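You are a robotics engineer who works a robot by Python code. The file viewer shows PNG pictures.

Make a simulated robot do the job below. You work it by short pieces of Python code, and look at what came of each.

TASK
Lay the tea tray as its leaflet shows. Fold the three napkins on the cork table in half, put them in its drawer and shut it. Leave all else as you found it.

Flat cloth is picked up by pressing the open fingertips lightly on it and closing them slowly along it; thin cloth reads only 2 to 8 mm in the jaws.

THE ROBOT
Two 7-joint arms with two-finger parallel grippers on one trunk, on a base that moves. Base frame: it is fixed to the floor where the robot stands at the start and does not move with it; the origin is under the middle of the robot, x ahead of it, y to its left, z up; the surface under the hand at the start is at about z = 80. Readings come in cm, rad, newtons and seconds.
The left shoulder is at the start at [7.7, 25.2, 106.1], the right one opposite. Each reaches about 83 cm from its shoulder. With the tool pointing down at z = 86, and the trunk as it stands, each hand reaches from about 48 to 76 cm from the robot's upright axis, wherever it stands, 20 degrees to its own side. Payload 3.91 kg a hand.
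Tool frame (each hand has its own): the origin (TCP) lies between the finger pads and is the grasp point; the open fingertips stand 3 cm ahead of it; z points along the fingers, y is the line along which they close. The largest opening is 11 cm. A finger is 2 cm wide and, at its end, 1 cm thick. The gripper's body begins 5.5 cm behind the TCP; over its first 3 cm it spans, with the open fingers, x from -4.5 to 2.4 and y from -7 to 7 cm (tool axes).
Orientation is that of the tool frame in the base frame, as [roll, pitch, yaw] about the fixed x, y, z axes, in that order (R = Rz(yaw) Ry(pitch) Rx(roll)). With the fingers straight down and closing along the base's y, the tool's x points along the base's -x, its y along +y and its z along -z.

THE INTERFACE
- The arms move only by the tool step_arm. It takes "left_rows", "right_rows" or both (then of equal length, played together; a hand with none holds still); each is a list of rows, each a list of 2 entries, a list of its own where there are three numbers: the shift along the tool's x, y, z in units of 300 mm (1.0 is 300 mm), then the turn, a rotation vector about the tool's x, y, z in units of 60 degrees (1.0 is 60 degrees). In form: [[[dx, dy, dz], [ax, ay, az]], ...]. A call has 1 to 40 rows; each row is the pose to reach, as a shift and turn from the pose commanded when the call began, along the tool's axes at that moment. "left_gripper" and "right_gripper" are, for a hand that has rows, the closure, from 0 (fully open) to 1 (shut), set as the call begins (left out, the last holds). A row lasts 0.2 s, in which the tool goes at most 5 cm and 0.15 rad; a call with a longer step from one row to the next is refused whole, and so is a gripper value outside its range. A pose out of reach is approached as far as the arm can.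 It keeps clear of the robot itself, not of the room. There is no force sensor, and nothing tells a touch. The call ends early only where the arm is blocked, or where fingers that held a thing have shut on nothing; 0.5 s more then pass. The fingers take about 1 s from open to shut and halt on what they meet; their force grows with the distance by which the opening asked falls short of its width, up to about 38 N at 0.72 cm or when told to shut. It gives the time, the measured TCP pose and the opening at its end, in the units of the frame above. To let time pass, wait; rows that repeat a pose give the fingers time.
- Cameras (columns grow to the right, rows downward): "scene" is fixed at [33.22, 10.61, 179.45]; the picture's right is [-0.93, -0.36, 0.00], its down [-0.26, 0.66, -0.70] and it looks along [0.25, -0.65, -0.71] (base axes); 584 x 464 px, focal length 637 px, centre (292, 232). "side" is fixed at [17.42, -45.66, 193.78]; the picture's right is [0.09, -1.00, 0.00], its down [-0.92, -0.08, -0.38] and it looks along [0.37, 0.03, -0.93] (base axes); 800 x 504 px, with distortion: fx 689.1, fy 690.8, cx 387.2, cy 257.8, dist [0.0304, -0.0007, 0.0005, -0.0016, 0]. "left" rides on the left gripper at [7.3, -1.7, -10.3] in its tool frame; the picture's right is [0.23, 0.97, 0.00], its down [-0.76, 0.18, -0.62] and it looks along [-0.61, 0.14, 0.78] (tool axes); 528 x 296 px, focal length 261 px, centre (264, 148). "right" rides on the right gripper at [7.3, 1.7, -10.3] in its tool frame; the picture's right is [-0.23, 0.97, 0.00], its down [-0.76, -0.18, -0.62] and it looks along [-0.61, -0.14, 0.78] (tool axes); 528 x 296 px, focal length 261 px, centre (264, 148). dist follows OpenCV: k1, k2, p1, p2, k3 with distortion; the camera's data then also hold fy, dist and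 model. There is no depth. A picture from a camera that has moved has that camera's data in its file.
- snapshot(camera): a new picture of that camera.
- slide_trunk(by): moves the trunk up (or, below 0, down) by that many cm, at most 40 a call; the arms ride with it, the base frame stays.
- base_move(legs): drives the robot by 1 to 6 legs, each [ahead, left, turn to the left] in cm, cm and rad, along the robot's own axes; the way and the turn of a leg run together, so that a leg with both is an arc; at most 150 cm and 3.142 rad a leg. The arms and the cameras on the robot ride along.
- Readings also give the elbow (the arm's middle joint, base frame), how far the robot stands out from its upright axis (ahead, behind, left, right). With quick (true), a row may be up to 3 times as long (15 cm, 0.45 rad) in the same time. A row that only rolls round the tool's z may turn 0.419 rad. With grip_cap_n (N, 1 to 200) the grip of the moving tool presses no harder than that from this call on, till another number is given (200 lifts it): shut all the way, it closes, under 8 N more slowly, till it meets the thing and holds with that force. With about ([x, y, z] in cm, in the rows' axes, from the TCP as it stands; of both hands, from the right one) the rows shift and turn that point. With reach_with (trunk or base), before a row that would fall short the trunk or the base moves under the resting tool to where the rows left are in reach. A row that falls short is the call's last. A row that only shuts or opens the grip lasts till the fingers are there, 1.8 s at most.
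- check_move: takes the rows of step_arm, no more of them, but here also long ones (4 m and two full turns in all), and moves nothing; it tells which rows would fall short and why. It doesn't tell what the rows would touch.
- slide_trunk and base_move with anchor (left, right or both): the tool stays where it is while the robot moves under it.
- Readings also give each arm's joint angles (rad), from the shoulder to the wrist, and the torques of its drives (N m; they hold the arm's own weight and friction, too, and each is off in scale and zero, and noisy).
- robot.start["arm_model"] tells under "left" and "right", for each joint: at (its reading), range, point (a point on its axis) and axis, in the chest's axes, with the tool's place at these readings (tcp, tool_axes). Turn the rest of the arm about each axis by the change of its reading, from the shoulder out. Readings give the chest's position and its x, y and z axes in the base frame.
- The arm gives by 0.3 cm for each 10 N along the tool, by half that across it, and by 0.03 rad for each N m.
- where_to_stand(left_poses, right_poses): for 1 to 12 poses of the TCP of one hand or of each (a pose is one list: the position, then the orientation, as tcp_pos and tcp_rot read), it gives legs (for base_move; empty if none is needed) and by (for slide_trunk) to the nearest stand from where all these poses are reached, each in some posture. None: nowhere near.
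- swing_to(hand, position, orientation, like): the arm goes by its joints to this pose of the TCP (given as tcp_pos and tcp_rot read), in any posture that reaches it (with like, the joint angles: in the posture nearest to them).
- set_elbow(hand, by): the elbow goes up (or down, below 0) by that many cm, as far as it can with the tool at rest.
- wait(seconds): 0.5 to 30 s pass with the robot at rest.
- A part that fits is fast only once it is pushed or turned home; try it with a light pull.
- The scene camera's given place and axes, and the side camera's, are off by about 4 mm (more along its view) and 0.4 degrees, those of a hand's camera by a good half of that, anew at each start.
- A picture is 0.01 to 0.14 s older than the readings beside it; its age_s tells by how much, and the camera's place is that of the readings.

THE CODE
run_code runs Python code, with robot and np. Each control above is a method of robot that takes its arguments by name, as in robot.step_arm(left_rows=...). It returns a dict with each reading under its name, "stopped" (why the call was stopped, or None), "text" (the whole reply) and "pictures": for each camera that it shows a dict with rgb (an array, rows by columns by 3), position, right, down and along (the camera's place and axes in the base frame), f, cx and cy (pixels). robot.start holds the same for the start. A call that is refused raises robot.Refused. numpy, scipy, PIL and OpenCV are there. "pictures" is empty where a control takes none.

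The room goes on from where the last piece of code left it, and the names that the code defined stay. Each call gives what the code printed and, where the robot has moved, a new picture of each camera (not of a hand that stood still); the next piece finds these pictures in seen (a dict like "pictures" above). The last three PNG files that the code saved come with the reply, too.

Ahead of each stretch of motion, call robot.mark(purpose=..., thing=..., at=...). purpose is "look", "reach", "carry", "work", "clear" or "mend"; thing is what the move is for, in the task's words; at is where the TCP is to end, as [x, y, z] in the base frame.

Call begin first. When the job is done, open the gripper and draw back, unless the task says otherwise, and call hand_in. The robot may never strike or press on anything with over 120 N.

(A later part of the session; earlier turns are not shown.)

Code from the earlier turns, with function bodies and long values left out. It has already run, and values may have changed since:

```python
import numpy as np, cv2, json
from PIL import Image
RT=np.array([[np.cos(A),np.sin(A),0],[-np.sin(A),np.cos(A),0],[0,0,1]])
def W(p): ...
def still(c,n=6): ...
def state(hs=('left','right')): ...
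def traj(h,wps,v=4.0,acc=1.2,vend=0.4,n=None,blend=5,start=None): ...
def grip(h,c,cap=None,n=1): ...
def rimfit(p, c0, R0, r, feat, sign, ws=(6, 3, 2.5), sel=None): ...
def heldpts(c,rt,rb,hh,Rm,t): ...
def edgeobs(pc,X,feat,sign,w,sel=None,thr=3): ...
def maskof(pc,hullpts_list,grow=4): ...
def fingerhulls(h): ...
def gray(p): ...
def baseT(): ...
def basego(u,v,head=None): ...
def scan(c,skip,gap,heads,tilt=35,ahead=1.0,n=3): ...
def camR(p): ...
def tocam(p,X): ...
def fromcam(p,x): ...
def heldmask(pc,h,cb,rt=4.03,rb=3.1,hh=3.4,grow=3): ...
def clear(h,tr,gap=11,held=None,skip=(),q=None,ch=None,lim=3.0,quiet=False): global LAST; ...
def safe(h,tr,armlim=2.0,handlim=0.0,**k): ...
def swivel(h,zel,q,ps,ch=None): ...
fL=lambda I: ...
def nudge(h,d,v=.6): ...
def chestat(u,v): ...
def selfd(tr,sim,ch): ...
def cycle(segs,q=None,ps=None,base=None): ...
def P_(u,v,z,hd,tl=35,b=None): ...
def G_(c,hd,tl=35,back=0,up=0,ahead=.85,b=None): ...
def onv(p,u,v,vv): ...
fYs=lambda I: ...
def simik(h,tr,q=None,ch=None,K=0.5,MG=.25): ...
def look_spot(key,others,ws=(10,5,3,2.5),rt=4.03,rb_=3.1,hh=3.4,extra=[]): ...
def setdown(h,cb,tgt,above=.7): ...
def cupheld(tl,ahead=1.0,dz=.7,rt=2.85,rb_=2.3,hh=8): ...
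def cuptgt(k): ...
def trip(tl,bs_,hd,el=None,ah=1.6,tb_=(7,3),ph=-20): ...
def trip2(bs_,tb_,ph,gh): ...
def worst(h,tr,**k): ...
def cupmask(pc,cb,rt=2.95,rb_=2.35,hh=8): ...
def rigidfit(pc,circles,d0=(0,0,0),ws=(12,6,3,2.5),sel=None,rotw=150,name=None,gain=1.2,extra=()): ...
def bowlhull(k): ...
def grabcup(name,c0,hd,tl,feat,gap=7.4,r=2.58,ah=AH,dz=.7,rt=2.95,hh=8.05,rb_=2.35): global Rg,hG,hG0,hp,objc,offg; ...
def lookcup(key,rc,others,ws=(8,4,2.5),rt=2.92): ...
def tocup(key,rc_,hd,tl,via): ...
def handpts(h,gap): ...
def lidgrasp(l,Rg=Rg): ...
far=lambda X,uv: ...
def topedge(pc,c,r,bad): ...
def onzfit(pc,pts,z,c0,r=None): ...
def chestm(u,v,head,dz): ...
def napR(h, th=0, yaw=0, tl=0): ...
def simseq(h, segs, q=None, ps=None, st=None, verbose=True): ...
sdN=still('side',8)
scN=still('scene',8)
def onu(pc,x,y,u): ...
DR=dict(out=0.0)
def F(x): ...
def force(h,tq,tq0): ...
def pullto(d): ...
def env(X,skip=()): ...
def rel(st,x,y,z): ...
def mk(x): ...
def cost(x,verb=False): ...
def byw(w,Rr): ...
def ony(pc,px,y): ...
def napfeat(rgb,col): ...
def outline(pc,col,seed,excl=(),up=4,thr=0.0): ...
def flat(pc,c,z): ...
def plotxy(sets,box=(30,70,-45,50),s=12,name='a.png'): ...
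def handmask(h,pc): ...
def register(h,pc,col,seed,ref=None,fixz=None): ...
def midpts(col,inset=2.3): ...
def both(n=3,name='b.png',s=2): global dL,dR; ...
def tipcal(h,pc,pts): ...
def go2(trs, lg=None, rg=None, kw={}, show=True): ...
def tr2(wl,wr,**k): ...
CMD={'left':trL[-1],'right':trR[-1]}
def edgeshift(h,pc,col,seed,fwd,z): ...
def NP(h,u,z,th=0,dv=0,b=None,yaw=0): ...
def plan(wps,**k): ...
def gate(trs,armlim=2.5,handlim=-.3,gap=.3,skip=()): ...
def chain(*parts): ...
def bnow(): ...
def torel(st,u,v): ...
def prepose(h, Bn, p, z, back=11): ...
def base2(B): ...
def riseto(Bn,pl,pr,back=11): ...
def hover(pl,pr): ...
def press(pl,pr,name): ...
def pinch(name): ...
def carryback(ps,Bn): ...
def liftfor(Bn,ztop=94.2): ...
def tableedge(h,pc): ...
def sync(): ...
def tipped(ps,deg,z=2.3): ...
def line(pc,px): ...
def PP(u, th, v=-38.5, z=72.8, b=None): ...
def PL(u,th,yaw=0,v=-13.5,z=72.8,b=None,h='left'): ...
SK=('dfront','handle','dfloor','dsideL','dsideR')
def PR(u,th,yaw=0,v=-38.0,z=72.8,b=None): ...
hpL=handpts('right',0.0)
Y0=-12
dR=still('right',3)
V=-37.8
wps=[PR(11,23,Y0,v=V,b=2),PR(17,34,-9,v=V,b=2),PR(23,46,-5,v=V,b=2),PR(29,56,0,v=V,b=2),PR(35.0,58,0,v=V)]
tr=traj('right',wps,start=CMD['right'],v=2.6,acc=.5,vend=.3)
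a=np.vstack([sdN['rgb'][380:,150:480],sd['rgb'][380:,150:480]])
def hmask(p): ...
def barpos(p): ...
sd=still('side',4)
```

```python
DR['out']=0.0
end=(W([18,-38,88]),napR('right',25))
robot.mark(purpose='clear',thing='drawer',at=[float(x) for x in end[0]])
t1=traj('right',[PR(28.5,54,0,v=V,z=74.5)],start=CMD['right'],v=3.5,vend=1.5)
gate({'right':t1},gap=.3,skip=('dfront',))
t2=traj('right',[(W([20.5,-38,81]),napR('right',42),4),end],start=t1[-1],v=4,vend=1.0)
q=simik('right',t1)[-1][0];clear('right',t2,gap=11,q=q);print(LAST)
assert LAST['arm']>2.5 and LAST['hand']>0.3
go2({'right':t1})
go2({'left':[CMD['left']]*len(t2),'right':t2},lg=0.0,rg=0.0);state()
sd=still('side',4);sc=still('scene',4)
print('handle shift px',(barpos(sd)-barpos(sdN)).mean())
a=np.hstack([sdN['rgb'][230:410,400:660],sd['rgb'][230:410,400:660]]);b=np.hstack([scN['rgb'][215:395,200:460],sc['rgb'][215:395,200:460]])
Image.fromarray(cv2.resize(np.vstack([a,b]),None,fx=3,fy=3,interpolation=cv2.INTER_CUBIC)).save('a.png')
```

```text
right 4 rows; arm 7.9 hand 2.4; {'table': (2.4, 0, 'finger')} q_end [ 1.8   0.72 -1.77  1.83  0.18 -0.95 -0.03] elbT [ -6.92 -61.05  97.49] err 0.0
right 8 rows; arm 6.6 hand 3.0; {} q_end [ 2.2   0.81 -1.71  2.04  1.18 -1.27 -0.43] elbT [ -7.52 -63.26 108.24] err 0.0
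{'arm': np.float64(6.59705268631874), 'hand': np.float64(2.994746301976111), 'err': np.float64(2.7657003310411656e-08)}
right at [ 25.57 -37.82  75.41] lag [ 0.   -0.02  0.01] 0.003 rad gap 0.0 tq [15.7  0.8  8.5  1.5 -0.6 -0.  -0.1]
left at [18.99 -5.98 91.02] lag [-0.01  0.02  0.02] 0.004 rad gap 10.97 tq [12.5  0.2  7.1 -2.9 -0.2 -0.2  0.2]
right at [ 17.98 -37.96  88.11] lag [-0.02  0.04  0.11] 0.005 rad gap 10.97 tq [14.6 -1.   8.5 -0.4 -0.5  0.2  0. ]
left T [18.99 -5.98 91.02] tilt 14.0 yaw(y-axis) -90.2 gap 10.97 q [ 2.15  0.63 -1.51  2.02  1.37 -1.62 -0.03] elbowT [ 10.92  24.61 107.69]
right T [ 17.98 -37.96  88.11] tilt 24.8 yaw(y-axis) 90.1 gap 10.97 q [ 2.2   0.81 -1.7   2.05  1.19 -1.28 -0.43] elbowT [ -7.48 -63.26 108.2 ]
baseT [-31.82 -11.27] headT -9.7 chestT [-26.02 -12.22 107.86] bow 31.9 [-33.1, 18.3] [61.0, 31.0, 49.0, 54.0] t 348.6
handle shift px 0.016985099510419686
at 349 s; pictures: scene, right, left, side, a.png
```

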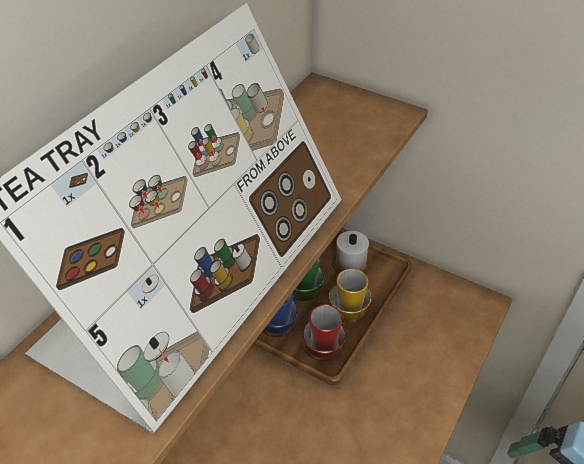

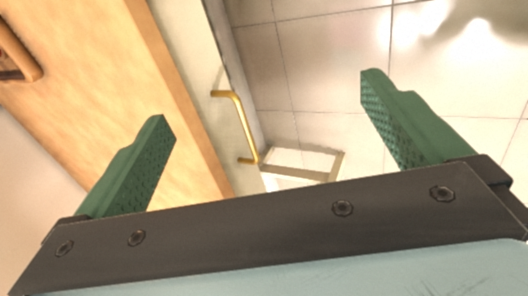

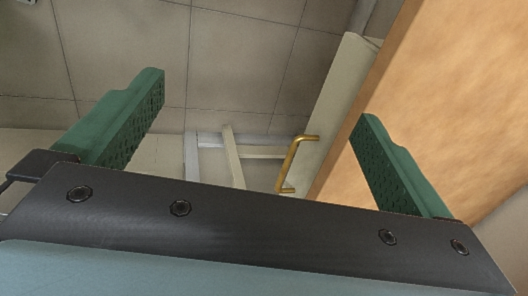

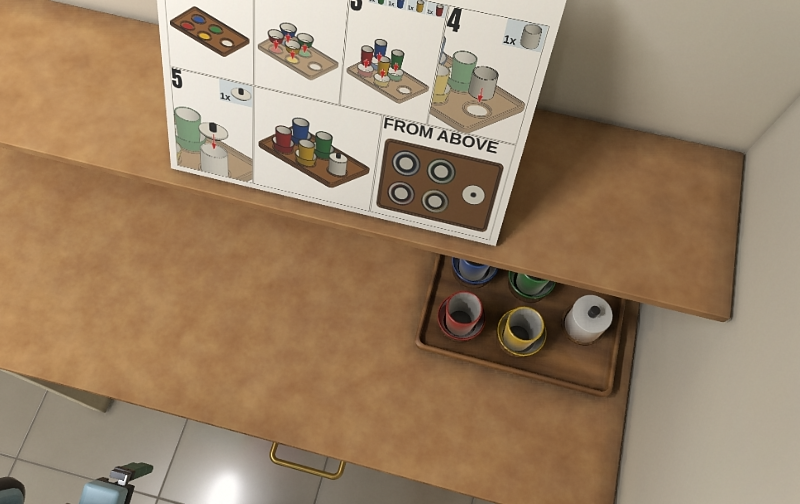

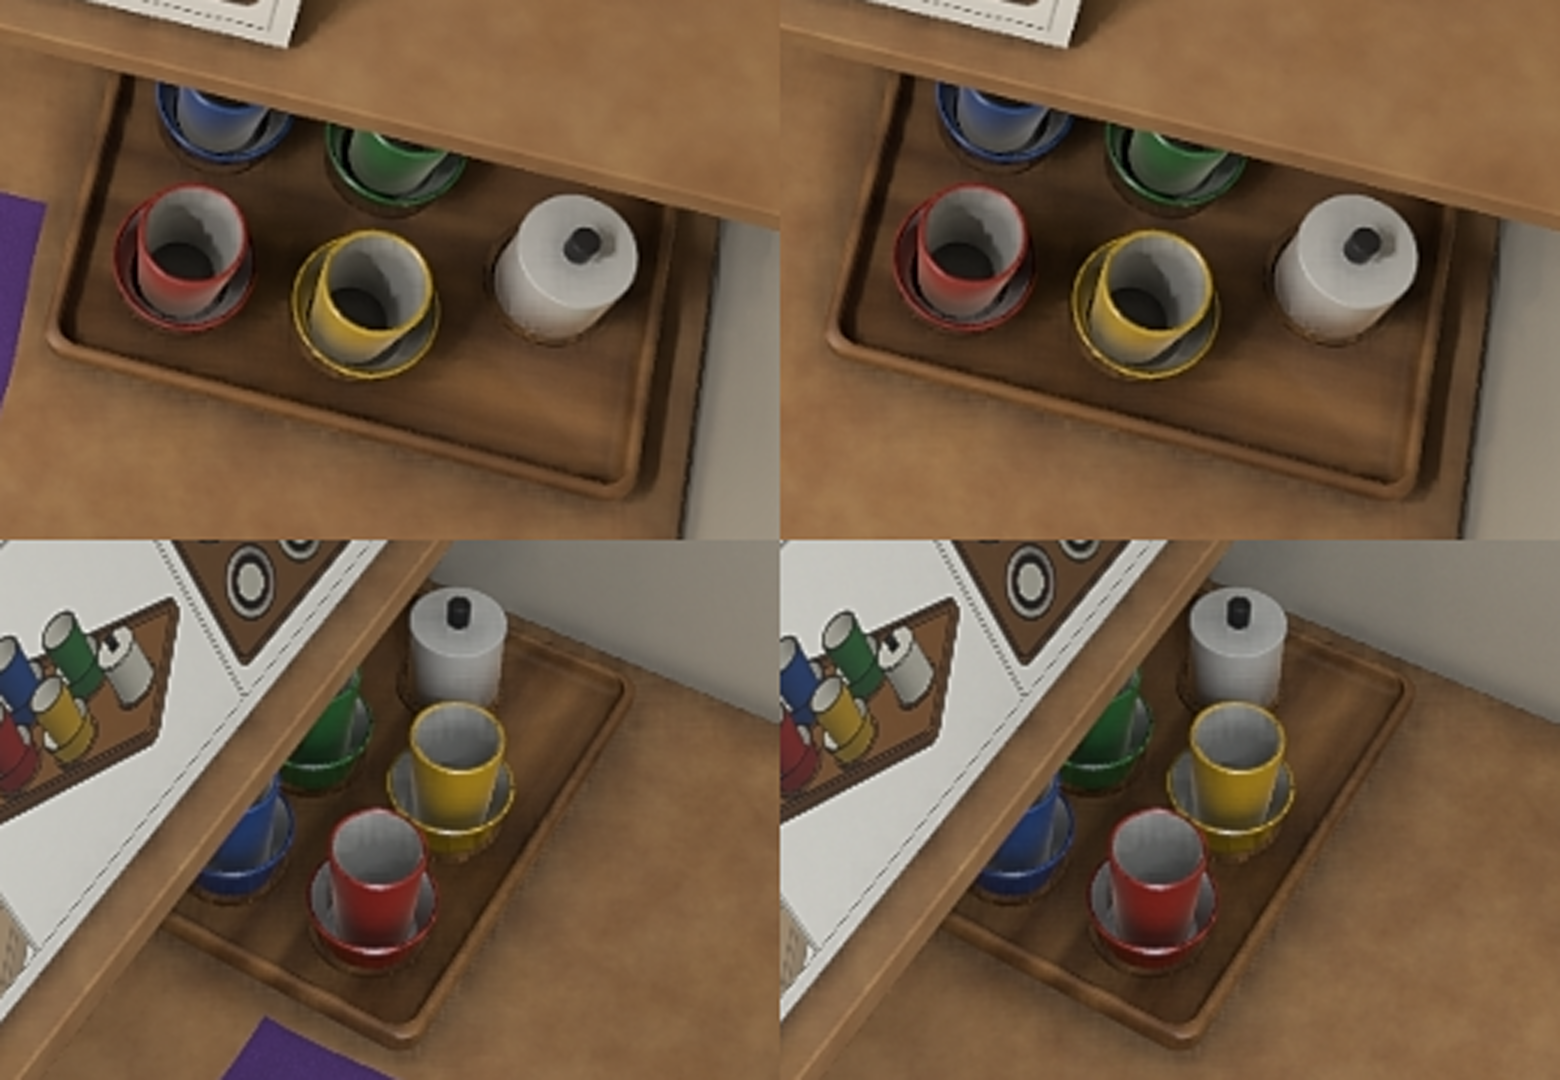

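Request:
hand_in()

```text
Handed in.
```

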